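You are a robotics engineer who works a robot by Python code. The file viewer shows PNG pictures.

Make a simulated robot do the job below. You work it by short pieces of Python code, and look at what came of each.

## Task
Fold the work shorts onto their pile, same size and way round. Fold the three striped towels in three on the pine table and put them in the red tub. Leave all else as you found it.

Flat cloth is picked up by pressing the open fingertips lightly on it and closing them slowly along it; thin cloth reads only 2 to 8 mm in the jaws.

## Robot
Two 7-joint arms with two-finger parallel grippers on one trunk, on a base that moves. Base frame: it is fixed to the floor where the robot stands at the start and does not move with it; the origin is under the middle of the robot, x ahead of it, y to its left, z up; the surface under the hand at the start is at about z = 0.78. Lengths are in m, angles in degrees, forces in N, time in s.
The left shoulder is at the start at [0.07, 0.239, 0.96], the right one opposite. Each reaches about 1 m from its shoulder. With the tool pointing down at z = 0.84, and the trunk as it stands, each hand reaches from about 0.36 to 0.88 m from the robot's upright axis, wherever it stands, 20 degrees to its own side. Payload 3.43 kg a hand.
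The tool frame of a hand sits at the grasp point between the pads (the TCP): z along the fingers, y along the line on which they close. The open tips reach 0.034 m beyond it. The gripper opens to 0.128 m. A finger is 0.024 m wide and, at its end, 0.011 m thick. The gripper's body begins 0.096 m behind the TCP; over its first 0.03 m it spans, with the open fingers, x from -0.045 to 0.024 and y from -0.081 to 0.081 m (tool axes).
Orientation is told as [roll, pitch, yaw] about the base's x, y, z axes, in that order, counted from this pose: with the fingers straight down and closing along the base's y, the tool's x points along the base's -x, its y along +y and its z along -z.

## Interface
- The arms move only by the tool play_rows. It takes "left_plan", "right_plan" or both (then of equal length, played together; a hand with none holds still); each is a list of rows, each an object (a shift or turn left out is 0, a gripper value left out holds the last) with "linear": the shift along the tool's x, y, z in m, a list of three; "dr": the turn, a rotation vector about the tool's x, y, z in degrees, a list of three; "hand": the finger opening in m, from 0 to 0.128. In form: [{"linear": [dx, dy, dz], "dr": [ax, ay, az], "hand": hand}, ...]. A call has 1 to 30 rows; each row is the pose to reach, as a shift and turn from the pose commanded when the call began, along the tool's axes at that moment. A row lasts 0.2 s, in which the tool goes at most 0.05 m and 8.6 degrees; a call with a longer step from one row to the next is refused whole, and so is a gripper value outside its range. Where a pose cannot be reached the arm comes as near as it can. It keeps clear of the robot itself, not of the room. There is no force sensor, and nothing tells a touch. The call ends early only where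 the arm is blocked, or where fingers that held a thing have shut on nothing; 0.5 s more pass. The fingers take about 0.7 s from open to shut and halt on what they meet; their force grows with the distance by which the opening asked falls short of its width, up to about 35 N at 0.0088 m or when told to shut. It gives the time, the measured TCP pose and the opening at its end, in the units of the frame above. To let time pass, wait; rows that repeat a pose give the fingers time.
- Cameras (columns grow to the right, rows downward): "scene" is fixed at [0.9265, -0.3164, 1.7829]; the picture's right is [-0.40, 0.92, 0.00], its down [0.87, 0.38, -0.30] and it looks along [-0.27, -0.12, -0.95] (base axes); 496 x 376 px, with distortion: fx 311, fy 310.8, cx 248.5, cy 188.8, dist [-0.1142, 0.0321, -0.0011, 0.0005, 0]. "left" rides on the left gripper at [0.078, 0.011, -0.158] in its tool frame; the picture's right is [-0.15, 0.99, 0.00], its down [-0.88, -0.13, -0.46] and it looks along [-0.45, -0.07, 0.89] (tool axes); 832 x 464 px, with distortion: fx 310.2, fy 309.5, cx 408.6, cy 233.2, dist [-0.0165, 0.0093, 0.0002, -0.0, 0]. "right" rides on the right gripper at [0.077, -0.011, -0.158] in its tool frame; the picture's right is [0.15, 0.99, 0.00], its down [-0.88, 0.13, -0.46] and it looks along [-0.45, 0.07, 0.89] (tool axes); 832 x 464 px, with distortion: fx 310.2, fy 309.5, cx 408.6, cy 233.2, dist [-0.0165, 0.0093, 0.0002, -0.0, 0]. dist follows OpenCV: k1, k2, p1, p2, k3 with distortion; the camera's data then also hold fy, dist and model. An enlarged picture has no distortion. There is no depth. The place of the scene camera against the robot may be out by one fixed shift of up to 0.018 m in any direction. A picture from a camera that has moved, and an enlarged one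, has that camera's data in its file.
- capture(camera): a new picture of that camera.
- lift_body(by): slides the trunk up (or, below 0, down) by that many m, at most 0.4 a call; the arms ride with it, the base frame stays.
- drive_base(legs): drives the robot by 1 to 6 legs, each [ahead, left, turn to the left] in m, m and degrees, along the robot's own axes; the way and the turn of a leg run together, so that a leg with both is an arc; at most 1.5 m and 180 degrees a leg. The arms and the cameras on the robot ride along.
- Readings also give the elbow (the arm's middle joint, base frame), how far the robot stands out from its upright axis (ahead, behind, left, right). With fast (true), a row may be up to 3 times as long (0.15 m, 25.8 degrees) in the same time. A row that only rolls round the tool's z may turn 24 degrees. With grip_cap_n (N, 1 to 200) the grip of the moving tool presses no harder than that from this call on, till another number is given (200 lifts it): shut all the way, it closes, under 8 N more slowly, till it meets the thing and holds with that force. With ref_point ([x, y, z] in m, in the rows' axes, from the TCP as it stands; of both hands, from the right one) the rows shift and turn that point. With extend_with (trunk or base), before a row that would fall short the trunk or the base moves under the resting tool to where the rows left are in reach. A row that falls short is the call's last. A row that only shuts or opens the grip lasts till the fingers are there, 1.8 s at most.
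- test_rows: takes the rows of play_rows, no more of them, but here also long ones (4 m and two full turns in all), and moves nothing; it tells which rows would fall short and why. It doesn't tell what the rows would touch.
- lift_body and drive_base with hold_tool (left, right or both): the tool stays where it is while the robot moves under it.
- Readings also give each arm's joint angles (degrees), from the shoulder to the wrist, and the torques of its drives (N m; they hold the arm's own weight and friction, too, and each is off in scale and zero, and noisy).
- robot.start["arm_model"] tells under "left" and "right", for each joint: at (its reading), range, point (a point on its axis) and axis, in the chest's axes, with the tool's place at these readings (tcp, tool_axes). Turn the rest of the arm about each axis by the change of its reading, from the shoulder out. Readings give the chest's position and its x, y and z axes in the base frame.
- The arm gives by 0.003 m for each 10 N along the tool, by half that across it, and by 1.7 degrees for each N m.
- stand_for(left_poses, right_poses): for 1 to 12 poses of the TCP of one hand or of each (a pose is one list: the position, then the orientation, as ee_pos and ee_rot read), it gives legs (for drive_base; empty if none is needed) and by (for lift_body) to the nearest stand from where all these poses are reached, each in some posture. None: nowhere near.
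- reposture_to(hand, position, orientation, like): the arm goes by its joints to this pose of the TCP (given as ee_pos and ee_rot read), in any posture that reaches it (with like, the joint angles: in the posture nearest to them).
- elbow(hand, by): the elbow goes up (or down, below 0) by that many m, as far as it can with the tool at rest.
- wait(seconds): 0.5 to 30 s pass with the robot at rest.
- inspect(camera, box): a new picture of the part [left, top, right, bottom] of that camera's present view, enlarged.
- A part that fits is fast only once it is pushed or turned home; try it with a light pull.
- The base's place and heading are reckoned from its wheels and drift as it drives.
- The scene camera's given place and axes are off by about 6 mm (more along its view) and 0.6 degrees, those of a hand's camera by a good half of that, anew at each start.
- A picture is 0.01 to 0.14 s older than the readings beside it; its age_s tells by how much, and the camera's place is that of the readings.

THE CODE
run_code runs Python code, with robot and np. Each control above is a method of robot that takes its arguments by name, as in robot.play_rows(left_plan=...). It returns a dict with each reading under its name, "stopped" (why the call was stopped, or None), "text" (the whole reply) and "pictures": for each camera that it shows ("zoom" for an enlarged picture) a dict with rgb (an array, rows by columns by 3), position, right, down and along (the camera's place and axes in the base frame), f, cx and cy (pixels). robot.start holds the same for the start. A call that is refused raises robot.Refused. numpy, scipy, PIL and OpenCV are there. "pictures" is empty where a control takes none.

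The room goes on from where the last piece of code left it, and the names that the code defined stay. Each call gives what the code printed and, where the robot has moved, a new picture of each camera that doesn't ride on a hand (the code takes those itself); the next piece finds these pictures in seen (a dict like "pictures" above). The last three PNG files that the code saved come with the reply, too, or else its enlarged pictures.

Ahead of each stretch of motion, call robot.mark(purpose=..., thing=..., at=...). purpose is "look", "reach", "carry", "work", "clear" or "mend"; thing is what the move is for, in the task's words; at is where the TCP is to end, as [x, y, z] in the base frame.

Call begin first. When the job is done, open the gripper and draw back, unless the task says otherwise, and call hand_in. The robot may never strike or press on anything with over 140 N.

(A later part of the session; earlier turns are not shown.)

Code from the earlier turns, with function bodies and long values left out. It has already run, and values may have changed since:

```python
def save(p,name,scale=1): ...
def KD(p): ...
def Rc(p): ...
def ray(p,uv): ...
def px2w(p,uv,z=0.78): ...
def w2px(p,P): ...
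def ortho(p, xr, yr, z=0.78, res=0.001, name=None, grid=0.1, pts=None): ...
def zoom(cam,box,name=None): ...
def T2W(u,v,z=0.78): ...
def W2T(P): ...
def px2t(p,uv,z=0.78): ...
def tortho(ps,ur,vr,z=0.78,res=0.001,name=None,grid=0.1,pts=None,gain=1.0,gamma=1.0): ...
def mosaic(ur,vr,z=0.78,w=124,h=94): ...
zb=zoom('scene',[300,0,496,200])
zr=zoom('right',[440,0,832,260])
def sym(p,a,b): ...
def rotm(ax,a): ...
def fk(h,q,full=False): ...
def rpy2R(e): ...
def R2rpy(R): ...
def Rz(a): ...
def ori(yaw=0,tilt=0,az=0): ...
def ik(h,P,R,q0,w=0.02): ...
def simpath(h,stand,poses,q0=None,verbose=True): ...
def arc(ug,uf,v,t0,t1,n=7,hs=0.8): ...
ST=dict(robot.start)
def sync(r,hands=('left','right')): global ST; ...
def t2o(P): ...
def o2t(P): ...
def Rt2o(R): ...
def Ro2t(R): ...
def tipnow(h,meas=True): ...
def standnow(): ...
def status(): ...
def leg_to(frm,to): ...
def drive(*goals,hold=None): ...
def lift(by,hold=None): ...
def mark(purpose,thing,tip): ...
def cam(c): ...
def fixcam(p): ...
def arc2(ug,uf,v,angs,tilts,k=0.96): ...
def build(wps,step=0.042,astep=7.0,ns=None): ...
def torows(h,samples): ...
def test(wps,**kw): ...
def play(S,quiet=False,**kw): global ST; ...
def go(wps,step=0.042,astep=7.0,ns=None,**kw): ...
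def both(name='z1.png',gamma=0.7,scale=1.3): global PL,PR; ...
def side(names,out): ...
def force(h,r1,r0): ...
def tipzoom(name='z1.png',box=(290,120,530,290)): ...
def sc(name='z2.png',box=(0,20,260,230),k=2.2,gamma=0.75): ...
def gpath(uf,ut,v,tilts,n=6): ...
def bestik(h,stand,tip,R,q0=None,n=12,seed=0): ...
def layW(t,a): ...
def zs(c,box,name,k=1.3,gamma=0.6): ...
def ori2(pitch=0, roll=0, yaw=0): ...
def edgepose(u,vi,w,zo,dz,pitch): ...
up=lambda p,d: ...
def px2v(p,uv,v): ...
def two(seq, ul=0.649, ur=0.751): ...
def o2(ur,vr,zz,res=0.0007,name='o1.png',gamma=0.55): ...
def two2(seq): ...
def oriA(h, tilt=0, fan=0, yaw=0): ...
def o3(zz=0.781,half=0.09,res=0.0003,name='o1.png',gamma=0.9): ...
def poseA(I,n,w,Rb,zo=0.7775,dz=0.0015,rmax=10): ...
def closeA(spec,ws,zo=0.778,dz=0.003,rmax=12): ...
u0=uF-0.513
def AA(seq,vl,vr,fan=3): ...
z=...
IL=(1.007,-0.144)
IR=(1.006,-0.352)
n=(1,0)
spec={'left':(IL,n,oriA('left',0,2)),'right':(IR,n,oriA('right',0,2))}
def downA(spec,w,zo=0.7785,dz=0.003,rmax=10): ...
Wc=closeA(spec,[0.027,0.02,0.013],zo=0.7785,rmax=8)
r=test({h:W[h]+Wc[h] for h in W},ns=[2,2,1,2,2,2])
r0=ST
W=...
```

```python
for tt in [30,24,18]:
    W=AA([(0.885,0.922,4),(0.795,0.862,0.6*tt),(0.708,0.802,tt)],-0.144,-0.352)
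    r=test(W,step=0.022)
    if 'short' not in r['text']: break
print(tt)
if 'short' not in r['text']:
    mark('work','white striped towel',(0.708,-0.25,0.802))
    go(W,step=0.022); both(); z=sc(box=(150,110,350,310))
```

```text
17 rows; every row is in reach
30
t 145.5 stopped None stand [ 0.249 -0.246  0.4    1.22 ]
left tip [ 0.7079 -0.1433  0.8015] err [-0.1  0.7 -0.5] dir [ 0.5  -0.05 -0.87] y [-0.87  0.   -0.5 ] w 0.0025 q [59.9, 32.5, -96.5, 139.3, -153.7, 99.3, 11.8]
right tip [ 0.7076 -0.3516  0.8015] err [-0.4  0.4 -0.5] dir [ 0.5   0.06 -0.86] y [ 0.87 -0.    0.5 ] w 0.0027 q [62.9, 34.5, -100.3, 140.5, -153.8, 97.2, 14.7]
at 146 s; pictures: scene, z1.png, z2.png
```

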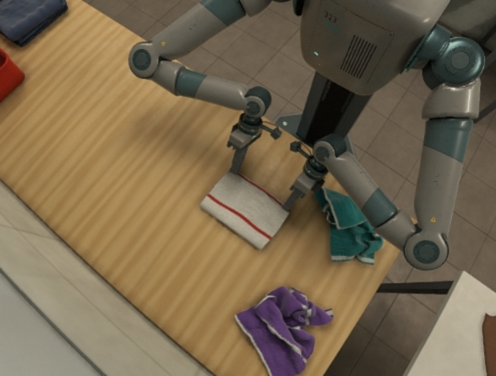

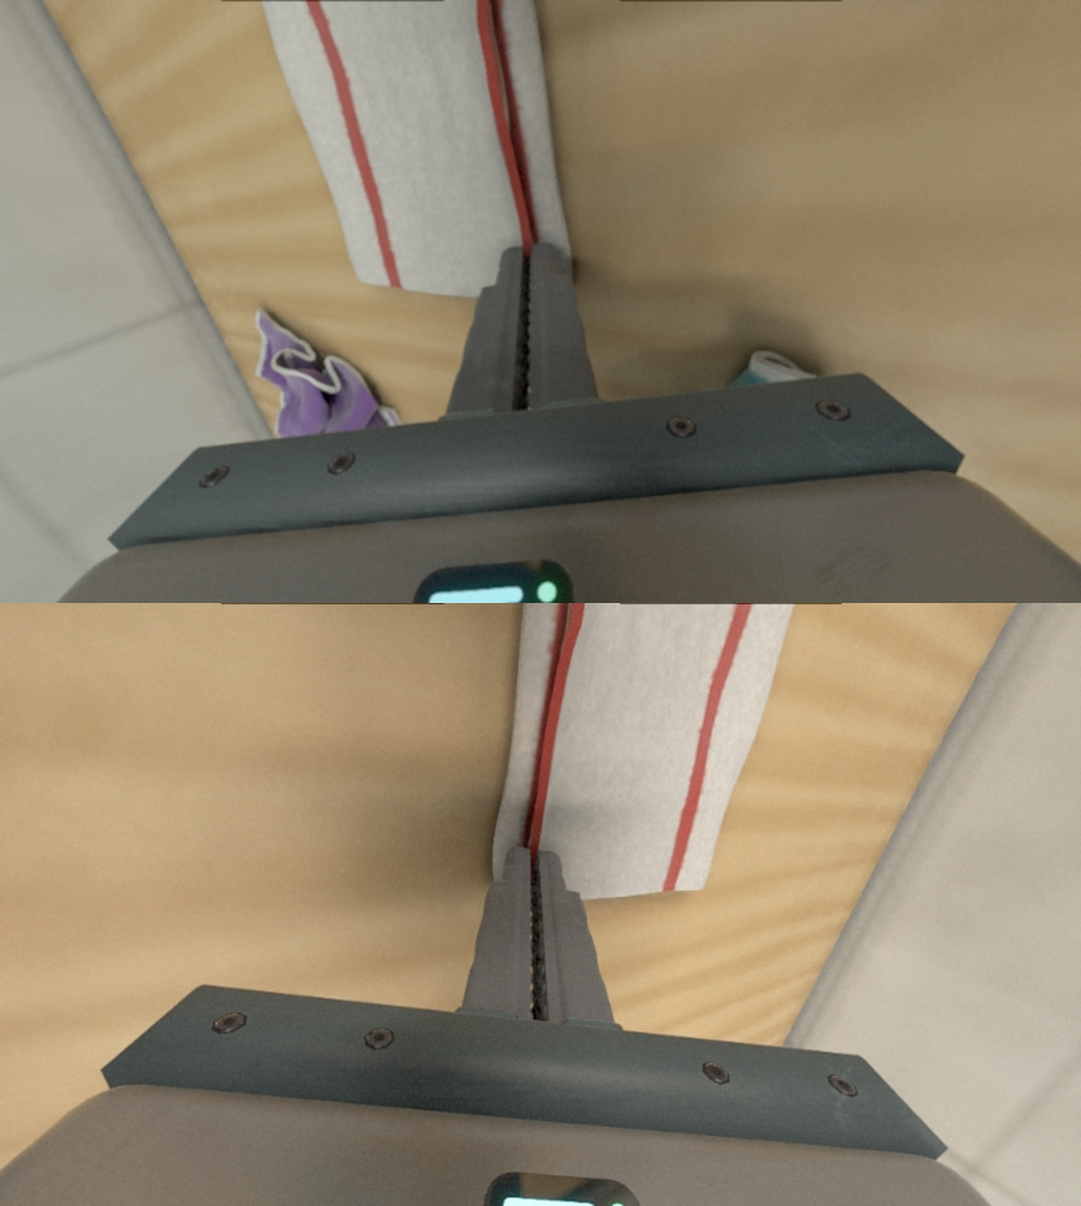

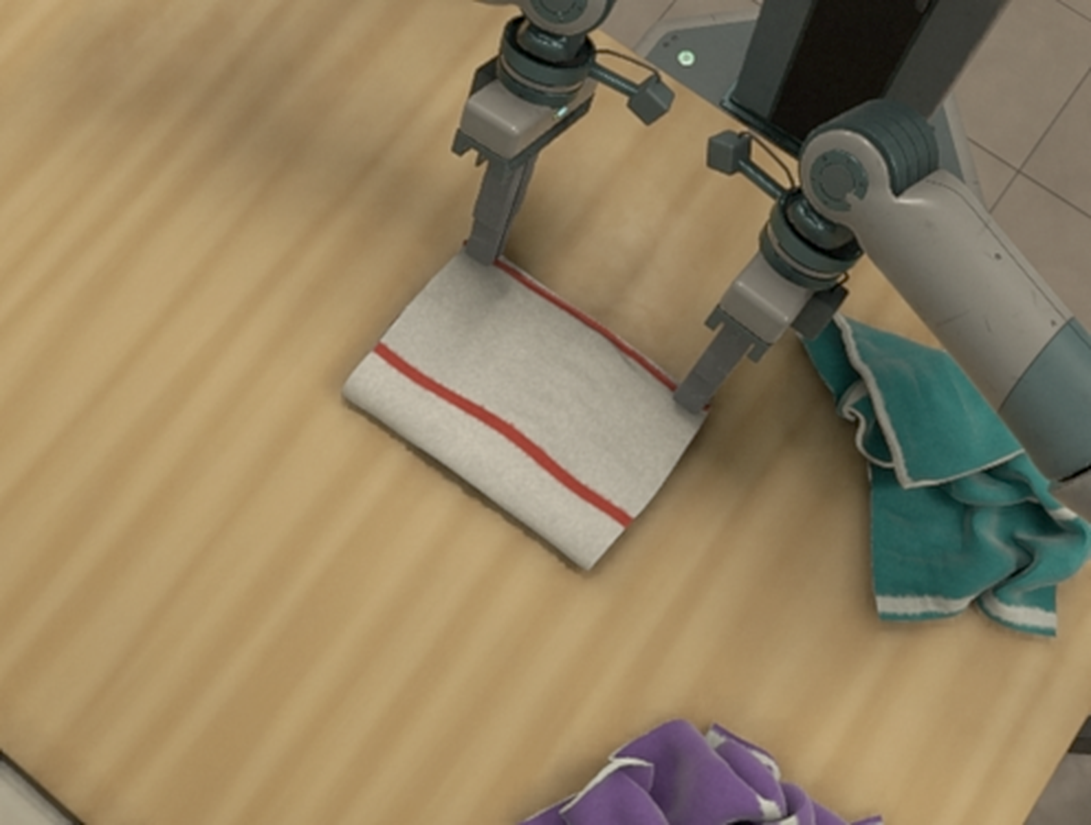

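```python
W={'left':[((0.705,-0.144,0.806),oriA('left',28,3),0.016),((0.70,-0.146,0.825),oriA('left',18,3),0.035),((0.718,-0.15,0.835),oriA('left',8,3),0.056)],
   'right':[((0.705,-0.352,0.806),oriA('right',28,3),0.016),((0.70,-0.351,0.825),oriA('right',18,3),0.035),((0.718,-0.349,0.835),oriA('right',8,3),0.056)]}
r=test(W,ns=[2,2,2])
if 'short' not in r['text']:
    mark('clear','white striped towel',(0.718,-0.25,0.835))
    go(W,ns=[2,2,2]); ST=robot.wait(seconds=1.0); both(); o3(0.79,0.12,0.0004); both(); z=sc(box=(185,150,315,270))
```

```text
6 rows; every row is in reach
t 148.3 stopped None stand [ 0.249 -0.246  0.4    1.22 ]
left tip [ 0.718  -0.1495  0.8342] err [-0.   0.5 -0.8] dir [ 0.14 -0.05 -0.99] y [-0.99  0.   -0.14] w 0.0556 q [67.2, 32.4, -84.3, 128.2, -117.8, 93.8, 2.2]
right tip [ 0.719  -0.3488  0.8337] err [ 1.   0.2 -1.3] dir [ 0.14  0.05 -0.99] y [0.99 0.   0.14] w 0.0563 q [70.8, 35.5, -88.6, 129.2, -116.7, 89.5, 3.1]
at 149 s; pictures: scene, o1.png, z1.png, z2.png
```

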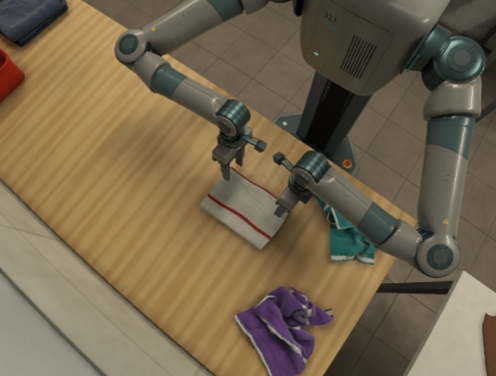

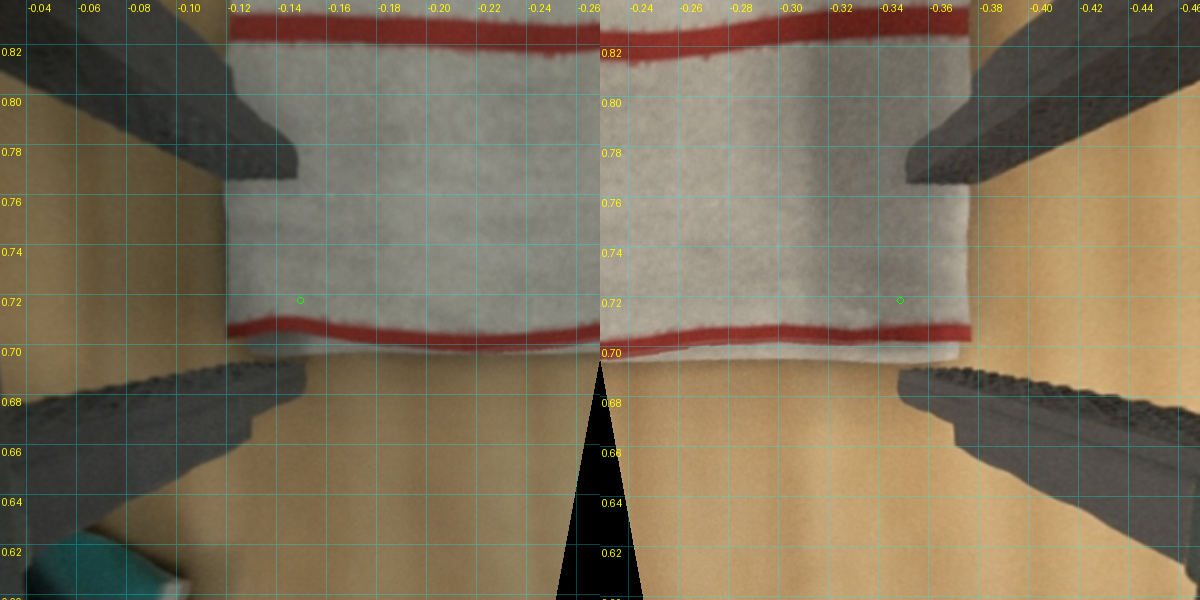

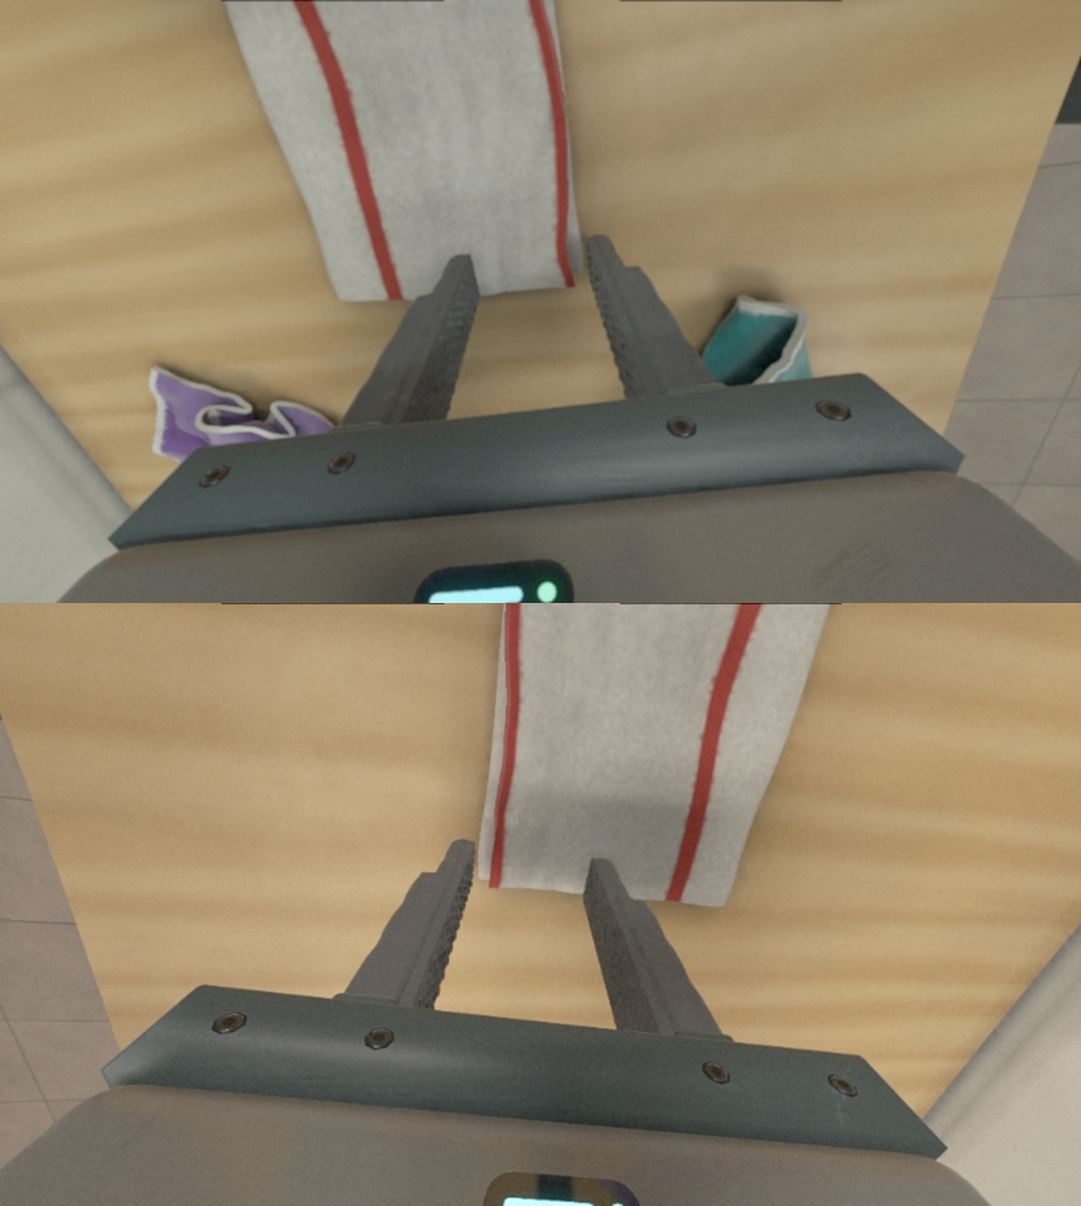

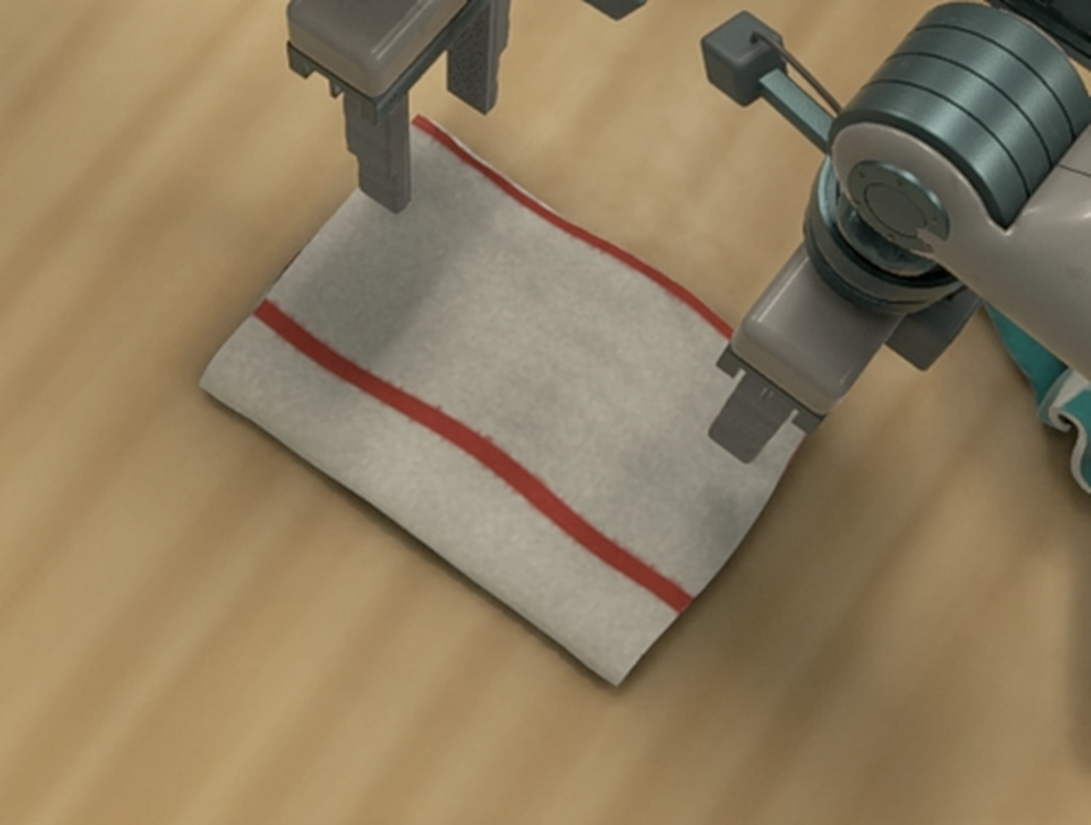

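```python
IL=(0.737,-0.152); IR=(0.736,-0.346); n=(-1,0)
spec={'left':(IL,n,oriA('left',0,3)),'right':(IR,n,oriA('right',0,3))}
W=downA(spec,0.05,zo=0.7795,dz=0.005,rmax=14); Wc=closeA(spec,[0.04,0.028,0.017],zo=0.7795,dz=0.005,rmax=14)
for h in W: W[h][0]=up(W[h][1],0.018)
r=test({h:W[h]+Wc[h] for h in W},ns=[2,2,2,2,2,2]); r0=ST
if 'short' not in r['text']:
    mark('reach','white striped towel',(0.712,-0.25,0.782))
    r1=go(W,ns=[2,2]); print([force(h,r1,r0).round(1) for h in W]); tipzoom('z2.png',box=(300,120,520,260))
    mark('work','white striped towel',(0.735,-0.25,0.782))
    go(Wc,ns=[2,2,2,2]); tipzoom(box=(300,120,520,260))
```

```text
12 rows; every row is in reach
t 150.5 stopped None stand [ 0.249 -0.246  0.4    1.22 ]
left tip [ 0.7119 -0.1509  0.7863] err [-0.2  1.1  3.7] dir [ 0.11 -0.05 -0.99] y [-0.99  0.   -0.11] w 0.0498 q [62.9, 32.1, -86.6, 124.3, -121.4, 90.6, -0.1]
right tip [ 0.7116 -0.3457  0.7854] err [0.5 0.3 2.8] dir [ 0.11  0.05 -0.99] y [ 0.99 -0.    0.11] w 0.0504 q [66.2, 34.8, -90.9, 125.4, -120.6, 86.7, 1.3]
[array([ 0.8,  4.5, 12. ]), array([ 1.9, -1.5, 10.3])]
t 152.7 stopped None stand [ 0.249 -0.246  0.4    1.221]
left tip [ 0.7317 -0.1528  0.787 ] err [-2.4 -0.8  6.2] dir [ 0.25 -0.06 -0.97] y [-0.97  0.   -0.25] w 0.0092 q [62.8, 32.3, -89.0, 126.3, -131.1, 89.8, 1.9]
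right tip [ 0.7313 -0.3442  0.7865] err [-1.8  1.8  5.7] dir [ 0.25  0.06 -0.97] y [0.97 0.   0.25] w 0.0099 q [65.4, 35.0, -92.3, 127.4, -130.5, 86.7, 3.2]
at 153 s; pictures: scene, z2.png, z1.png
```

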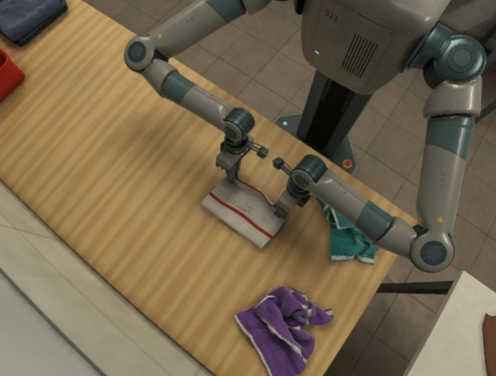

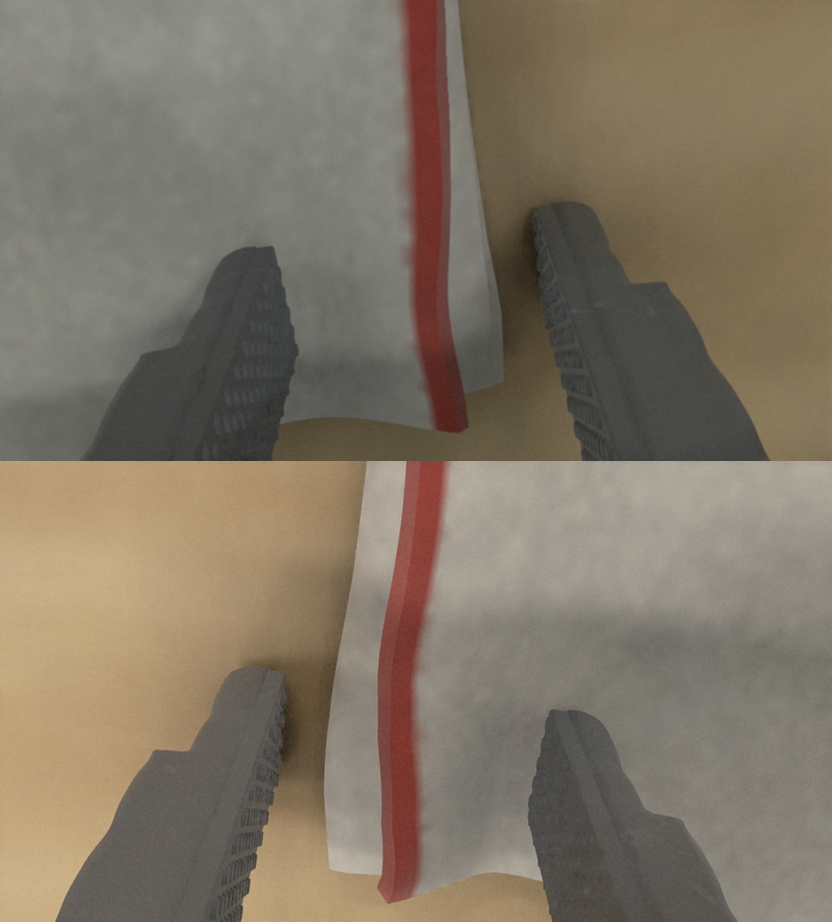

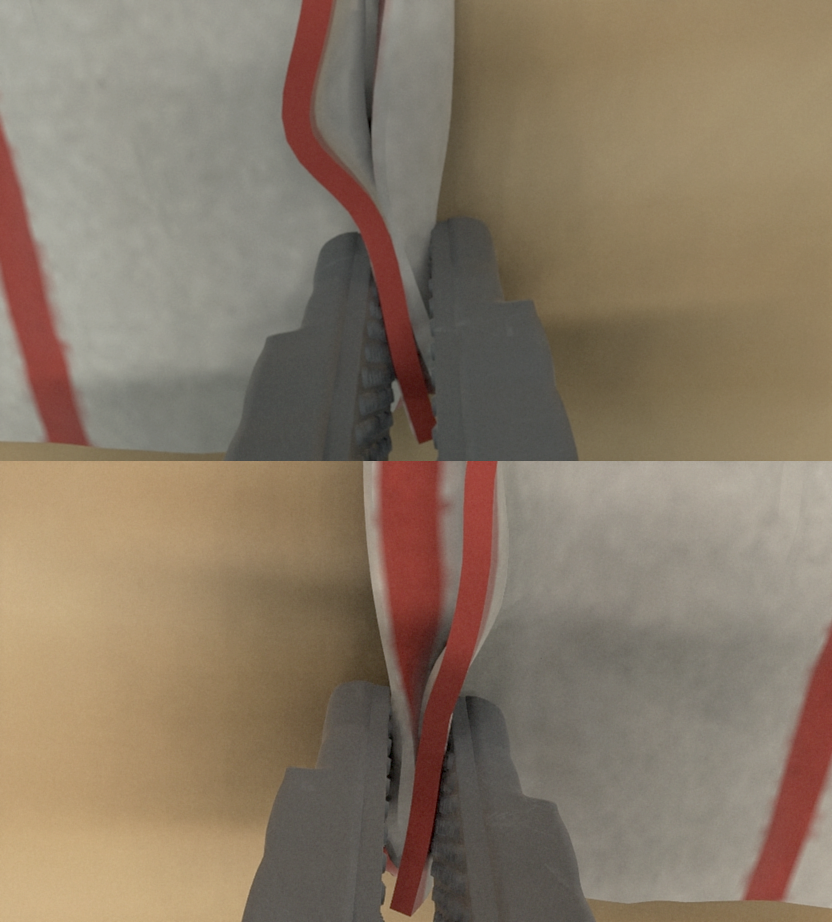

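```python
print('base top',px2w(zr,np.array([[560,200],[778,235],[1035,70],[1070,10],[480,10]])/1.5,0.24).round(3))
print('skirt',px2w(zr,np.array([[450,207],[355,20],[490,215],[712,247]])/1.5,0.05).round(3))
print('scene',px2w(zb,np.array([[338,705],[378,595],[410,560],[556,508],[750,632],[803,705]])/2.5,0.24).round(3))
W=AA([(0.745,0.81,10),(0.81,0.895,4),(0.85,0.98,0),(0.93,1.075,0)],-0.152,-0.346)
r=test(W,step=0.025)
if 'short' not in r['text']:
    mark('carry','white striped towel',(0.93,-0.25,1.075))
    go(W,step=0.025); both(); z=sc(box=(120,130,320,330))
```

```text
base top [[ 0.261 -0.093  0.24 ]
 [ 0.259  0.121  0.24 ]
 [ 0.106  0.275  0.24 ]
 [ 0.063  0.277  0.24 ]
 [ 0.135 -0.214  0.24 ]]
skirt [[ 0.273 -0.125  0.05 ]
 [ 0.121 -0.278  0.05 ]
 [ 0.274 -0.077  0.05 ]
 [ 0.268  0.188  0.05 ]]
scene [[ 0.12  -0.274  0.24 ]
 [-0.048 -0.28   0.24 ]
 [-0.114 -0.259  0.24 ]
 [-0.266 -0.106  0.24 ]
 [-0.189  0.178  0.24 ]
 [-0.115  0.266  0.24 ]]
15 rows; every row is in reach
t 156.3 stopped None stand [ 0.249 -0.246  0.4    1.219]
left tip [ 0.93   -0.1524  1.0742] err [ 0.  -0.4 -0.8] dir [ 0.   -0.05 -1.  ] y [-1.    0.   -0.01] w 0.0073 q [96.5, 21.1, -80.5, 79.0, -85.0, 99.9, -31.7]
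right tip [ 0.9303 -0.346   1.0734] err [ 0.3  0.  -1.6] dir [-0.    0.06 -1.  ] y [ 1.  0. -0.] w 0.008 q [94.4, 23.2, -77.1, 79.9, -86.8, 102.4, -31.8]
at 158 s; pictures: scene, z1.png, z2.png
```

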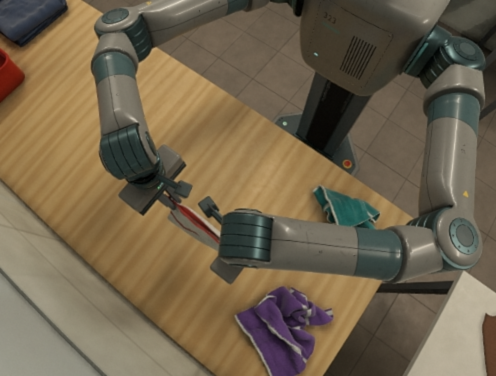

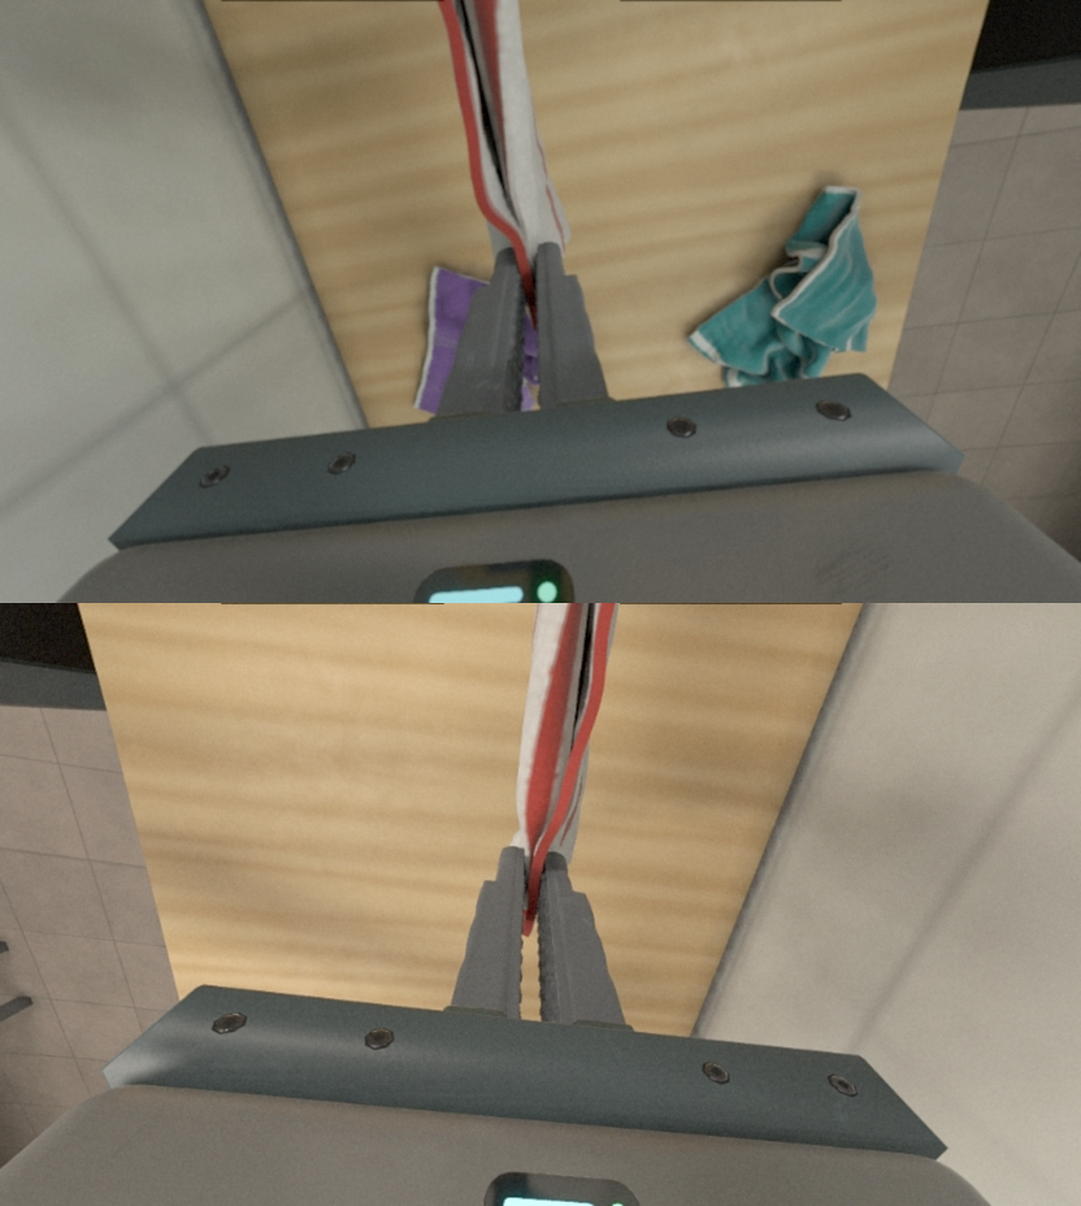

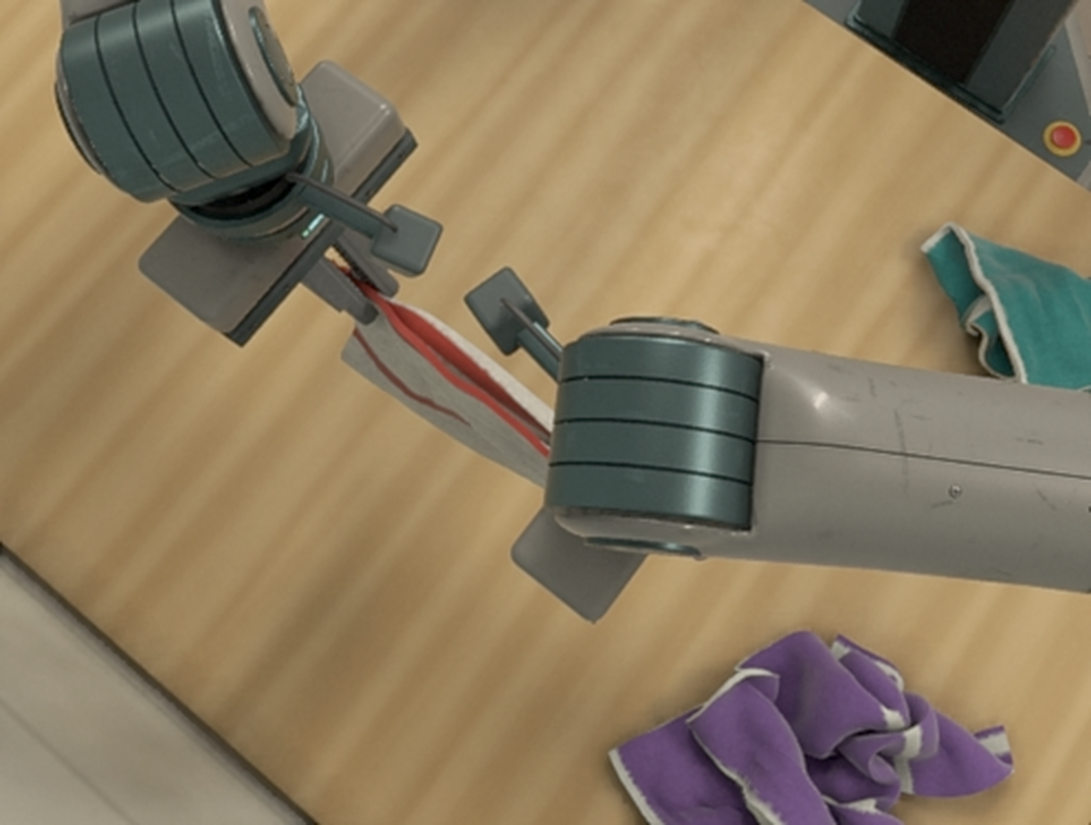

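```python
mark('carry','white striped towel',(1.01,-1.34,1.075))
drive((0.33,-1.335,0))
both()
o2((0.8,1.25),(-1.8,-1.2),0.88,res=0.0009,gamma=0.8); both()
```

```text
t 164.2 stopped None stand [ 0.329 -1.322  0.6    1.219]
left tip [ 1.0094 -1.2314  1.0743] err [0. 0. 0.] dir [ 0.01 -0.05 -1.  ] y [-1.    0.   -0.01] w 0.0073 q [96.5, 21.3, -80.5, 79.2, -85.1, 99.8, -31.5]
right tip [ 1.0102 -1.4251  1.0736] err [0. 0. 0.] dir [-0.    0.06 -1.  ] y [ 1.  0. -0.] w 0.008 q [94.4, 23.1, -77.1, 80.0, -86.9, 102.3, -31.8]
at 164 s; pictures: scene, b.png, o1.png, z1.png
```

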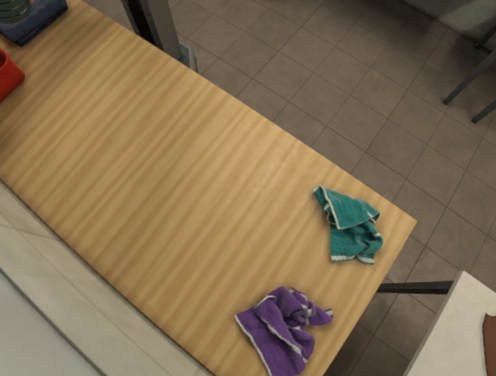

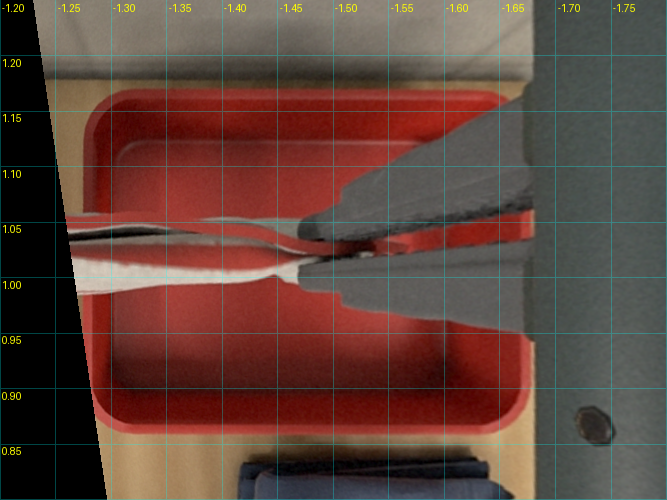

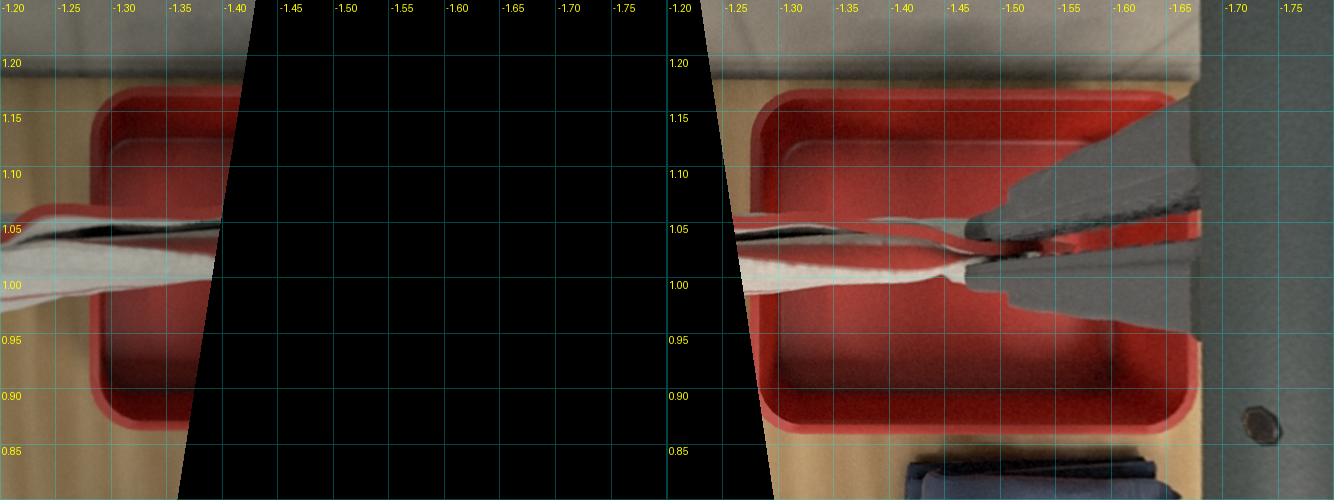

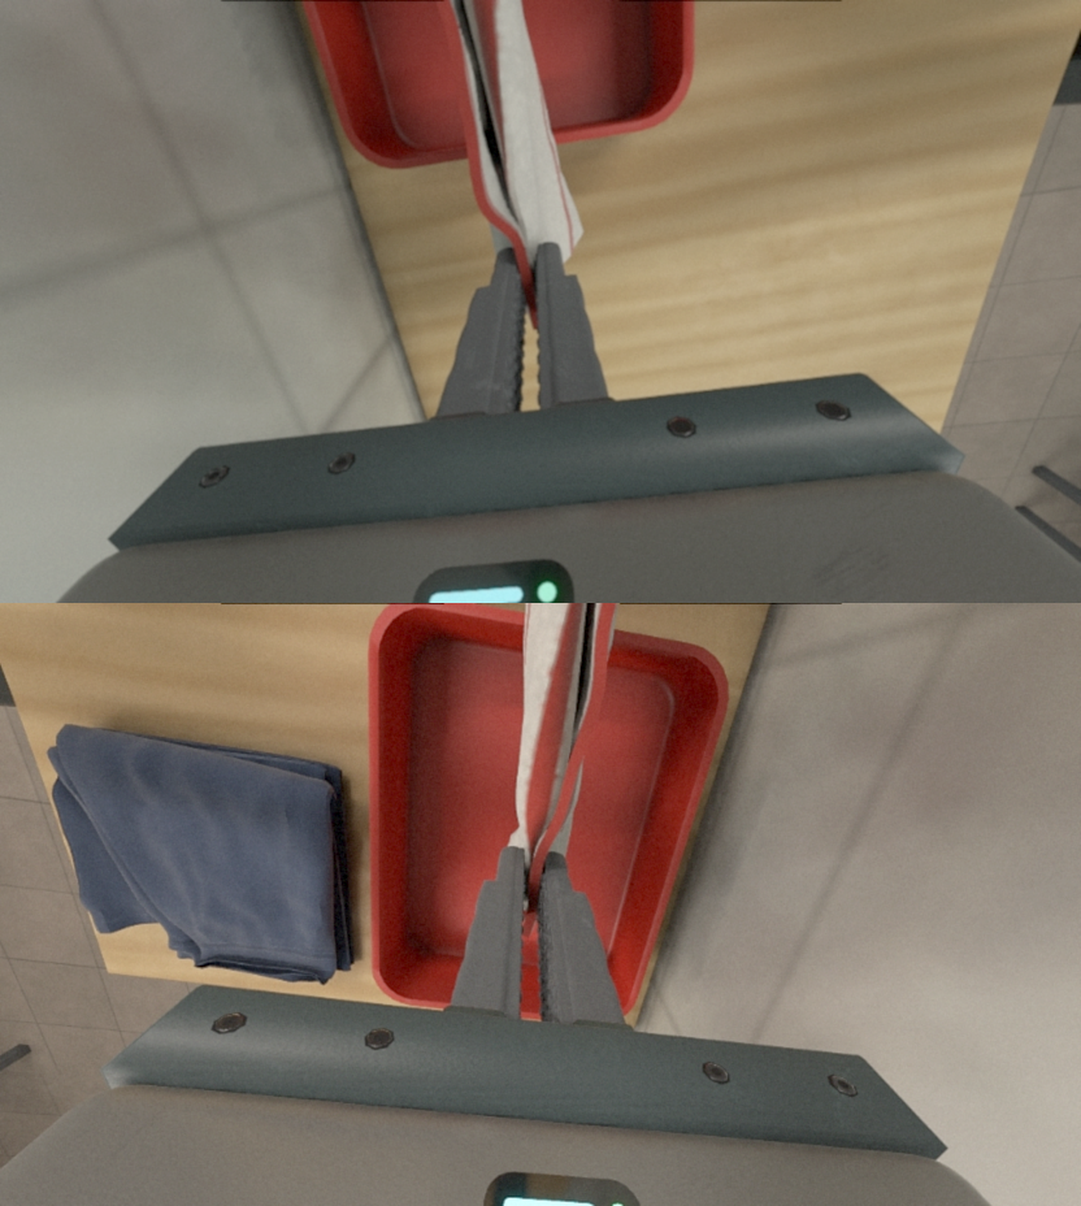

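```python
def tubW(vc,half,u1,zf,hang=0.148,depth=0.03,tl=15):
    seq=[(u1-0.03,1.06,6),(u1-0.005,zf+hang+0.012,8),(u1-0.055,zf+hang-0.035,11),(u1-0.10,zf+hang-0.09,13),(u1-hang+0.003,zf+0.017,tl)]
    return AA(seq,vc+half,vc-half)
W=tubW(-1.479,0.097,1.105,0.785)
S1=build({h:W[h][:1] for h in W},step=0.035)
r=test(W,step=0.025)
if 'short' not in r['text']:
    mark('carry','white striped towel',(0.96,-1.479,0.802))
    go(W,step=0.025,ns=[6,0,4,4,4]); both()
```

```text
20 rows; every row is in reach
t 169.8 stopped None stand [ 0.329 -1.322  0.6    1.219]
left tip [ 0.9604 -1.3836  0.8019] err [ 0.4 -1.6 -0.1] dir [ 0.26 -0.05 -0.96] y [-0.97  0.   -0.26] w 0.0073 q [78.0, 9.1, -97.7, 90.5, -117.3, 76.1, -4.6]
right tip [ 0.9601 -1.5769  0.8014] err [ 0.1 -0.9 -0.6] dir [ 0.26  0.06 -0.96] y [0.96 0.   0.26] w 0.008 q [68.1, 48.7, -84.1, 107.3, -119.0, 73.7, -29.3]
at 170 s; pictures: scene, z1.png
```

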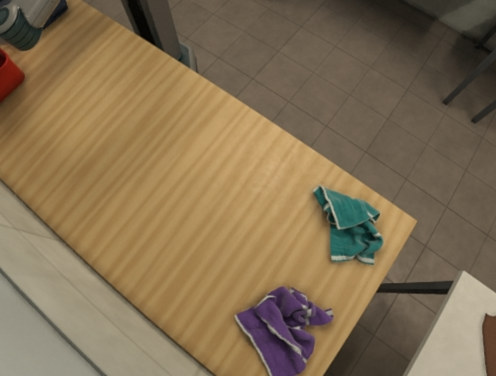

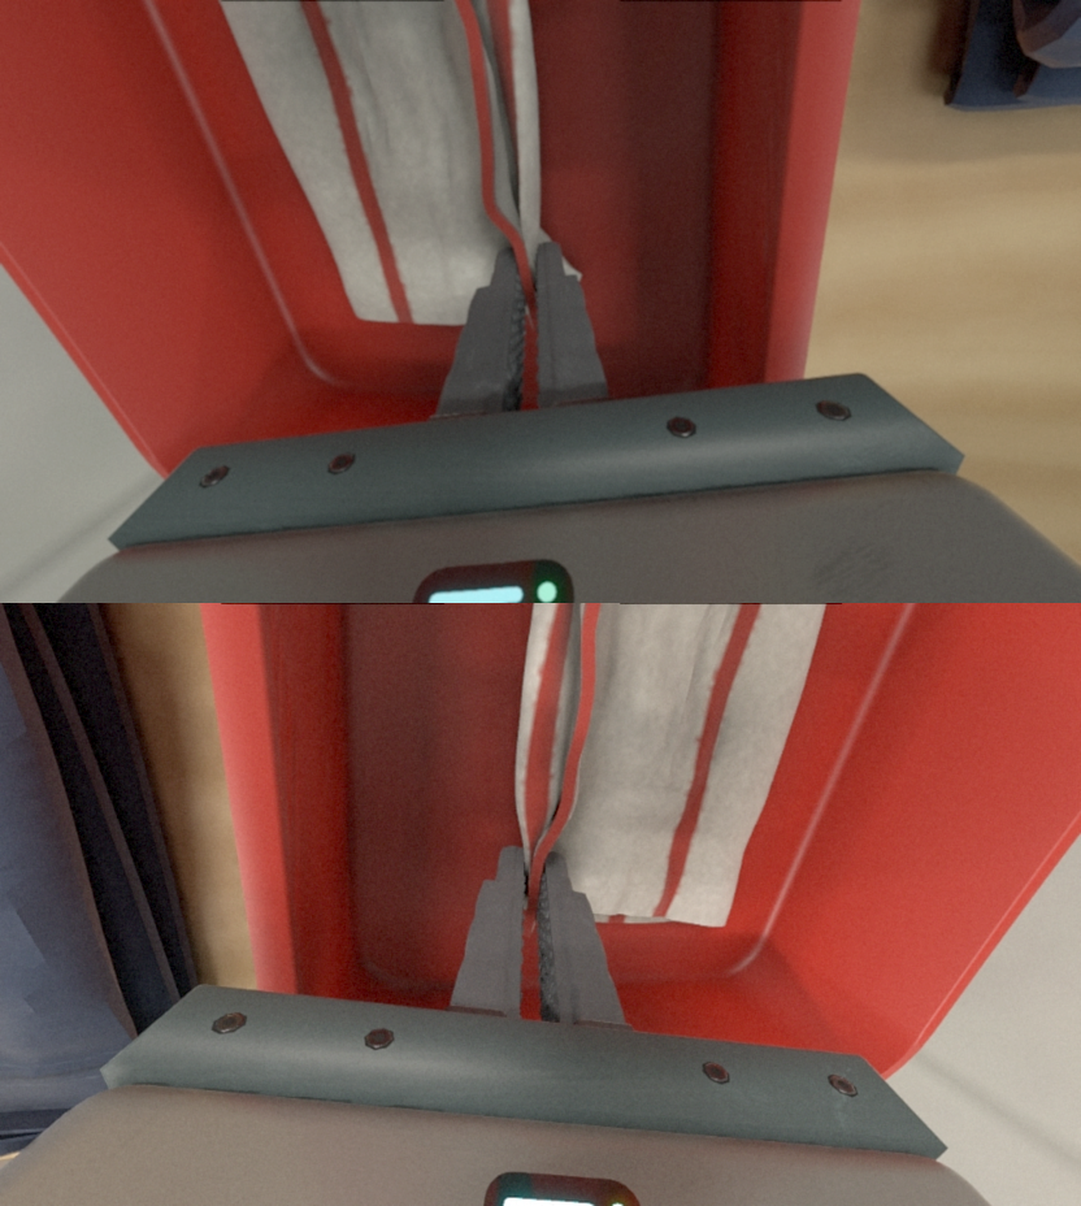

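```python
def AAw(seq,vl,vr,fan=3):
    return {'left':[((u,vl,zz),oriA('left',t,fan),w) for u,zz,t,w in seq],'right':[((u,vr,zz),oriA('right',t,fan),w) for u,zz,t,w in seq]}
W=AAw([(0.955,0.803,13,0.026),(0.928,0.812,3,0.026),(0.93,0.86,0,0.028),(0.93,0.99,0,0.04)],-1.382,-1.576)
r=test(W,ns=[2,3,2,0])
if 'short' not in r['text']:
    mark('clear','white striped towel',(0.93,-1.479,0.99))
    go(W,ns=[2,3,2,0]); both(); o2((0.8,1.25),(-1.75,-1.2),0.795,res=0.0009,gamma=0.8); both()
M=mosaic((0.48,1.2),(-0.15,0.25))
tortho(M,(0.48,0.82),(-0.15,0.25),z=0.80,res=0.0004,name='a.png',gamma=0.7,grid=0.05)
```

```text
11 rows; every row is in reach
t 173.3 stopped None stand [ 0.329 -1.322  0.6    1.219]
left tip [ 0.9298 -1.3829  0.9897] err [-0.2 -0.9 -0.3] dir [ 0.   -0.05 -1.  ] y [-1. -0. -0.] w 0.0403 q [91.1, 8.8, -84.9, 87.2, -88.9, 92.5, -11.8]
right tip [ 0.9292 -1.5768  0.99  ] err [-0.8 -0.8  0. ] dir [-0.    0.05 -1.  ] y [1. 0. 0.] w 0.0399 q [85.9, 46.7, -77.3, 103.9, -89.1, 97.5, -32.7]
at 173 s; pictures: scene, o1.png, z1.png, a.png
```

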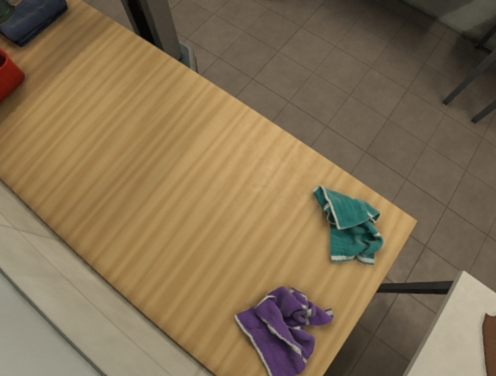

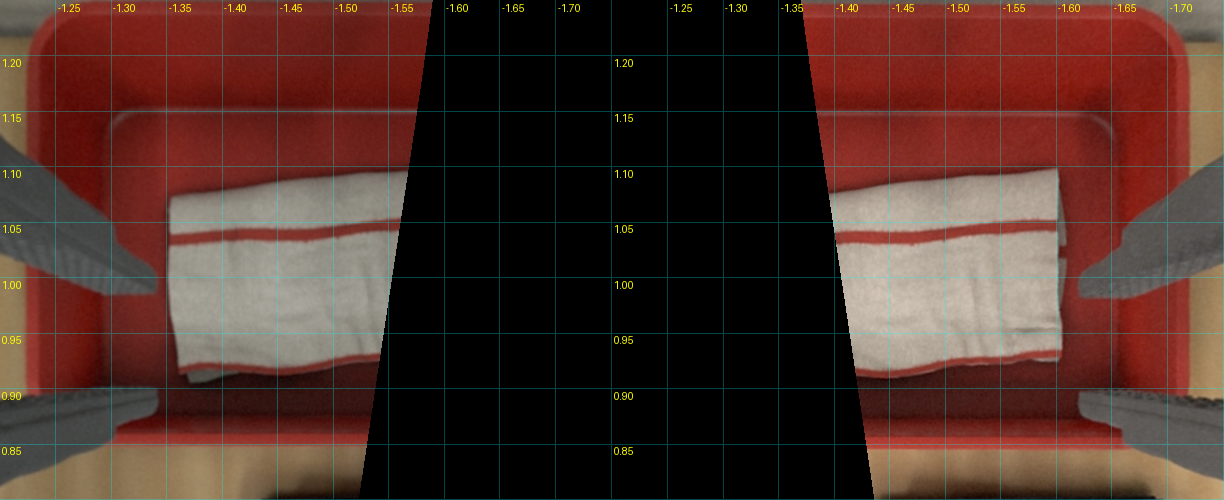

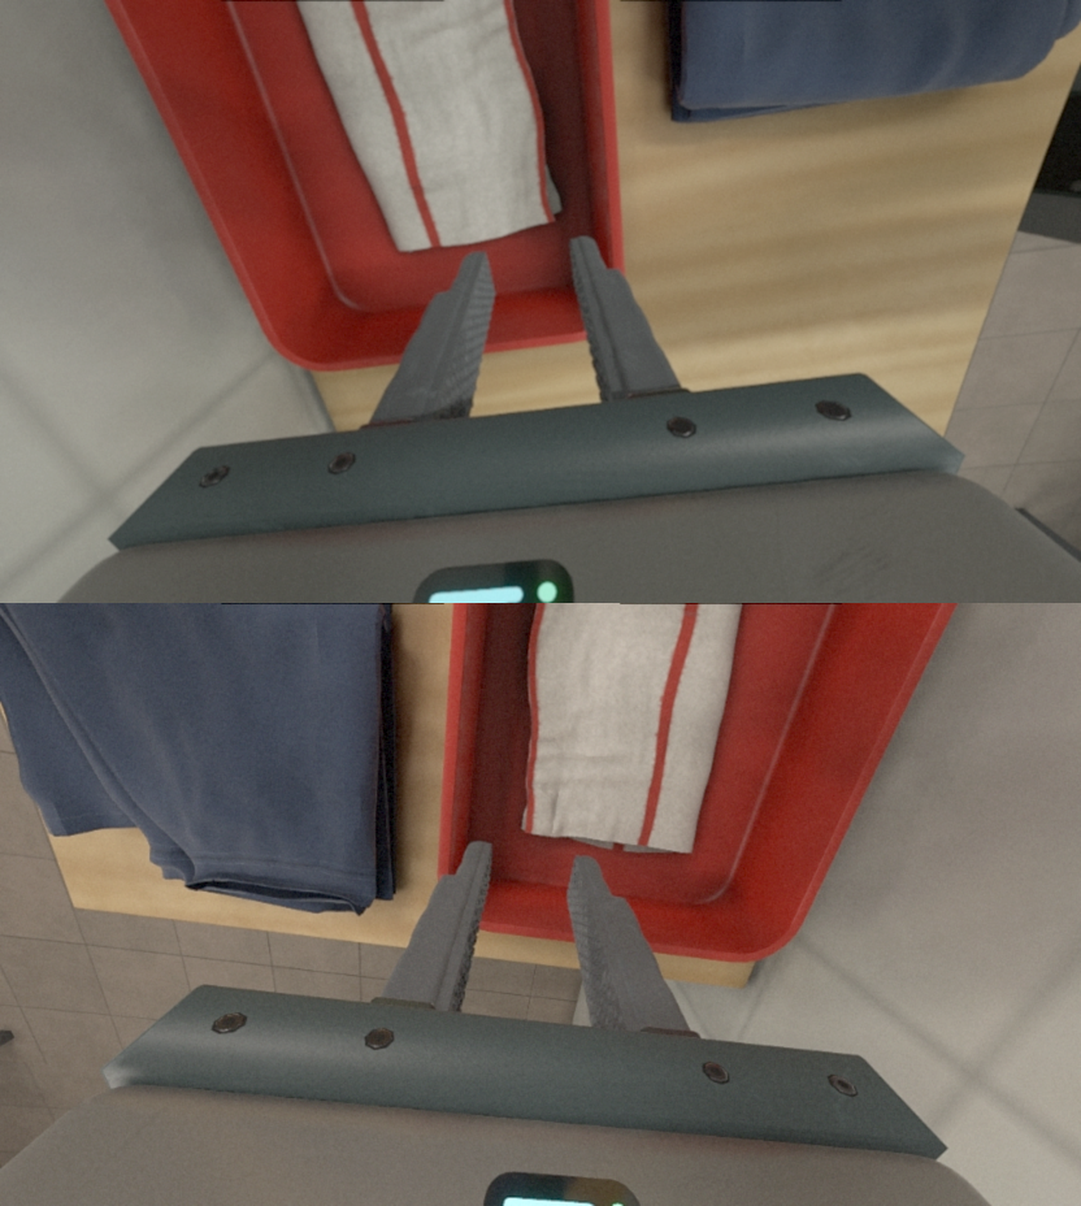

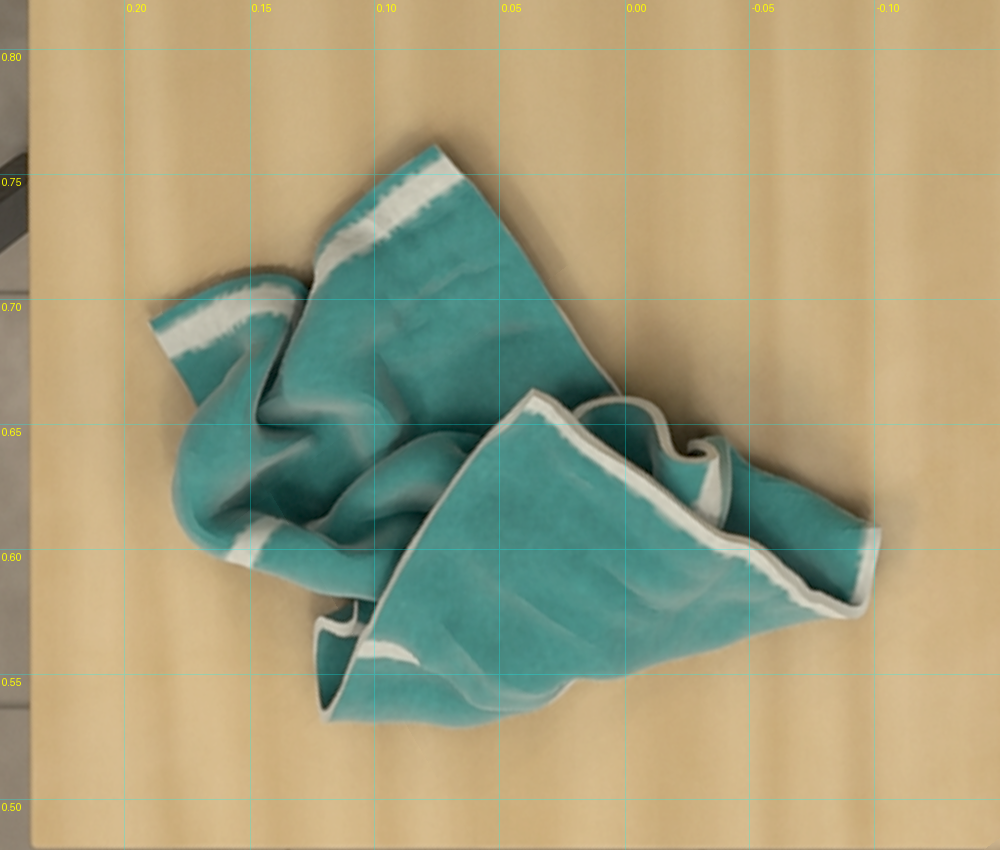

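```python
mark('reach','teal striped towel',(0.73,0.06,1.11))
lift(0.12)
drive((0.12,0.05,0))
both()
tortho(PL,(0.45,1.25),(-0.2,0.6),z=0.782,res=0.001,name='a.png',grid=0.05); tortho(PR,(0.45,1.25),(-0.4,0.4),z=0.782,res=0.001,name='b.png',grid=0.05); side(['a.png','b.png'],'o1.png'); both()
```

```text
t 182.8 stopped None stand [ 0.124  0.041 -0.4    1.339]
left tip [ 0.7255 -0.0267  1.1096] err [0. 0. 0.] dir [-0.   -0.05 -1.  ] y [-1.    0.01 -0.  ] w 0.0403 q [91.0, 8.9, -84.7, 87.3, -89.0, 92.6, -11.8]
right tip [ 0.7225 -0.221   1.1104] err [0. 0. 0.] dir [ 0.    0.05 -1.  ] y [ 1.   -0.01  0.  ] w 0.0399 q [87.1, 46.9, -78.8, 103.9, -88.4, 96.7, -32.6]
at 183 s; pictures: scene, b.png, o1.png, z1.png
```

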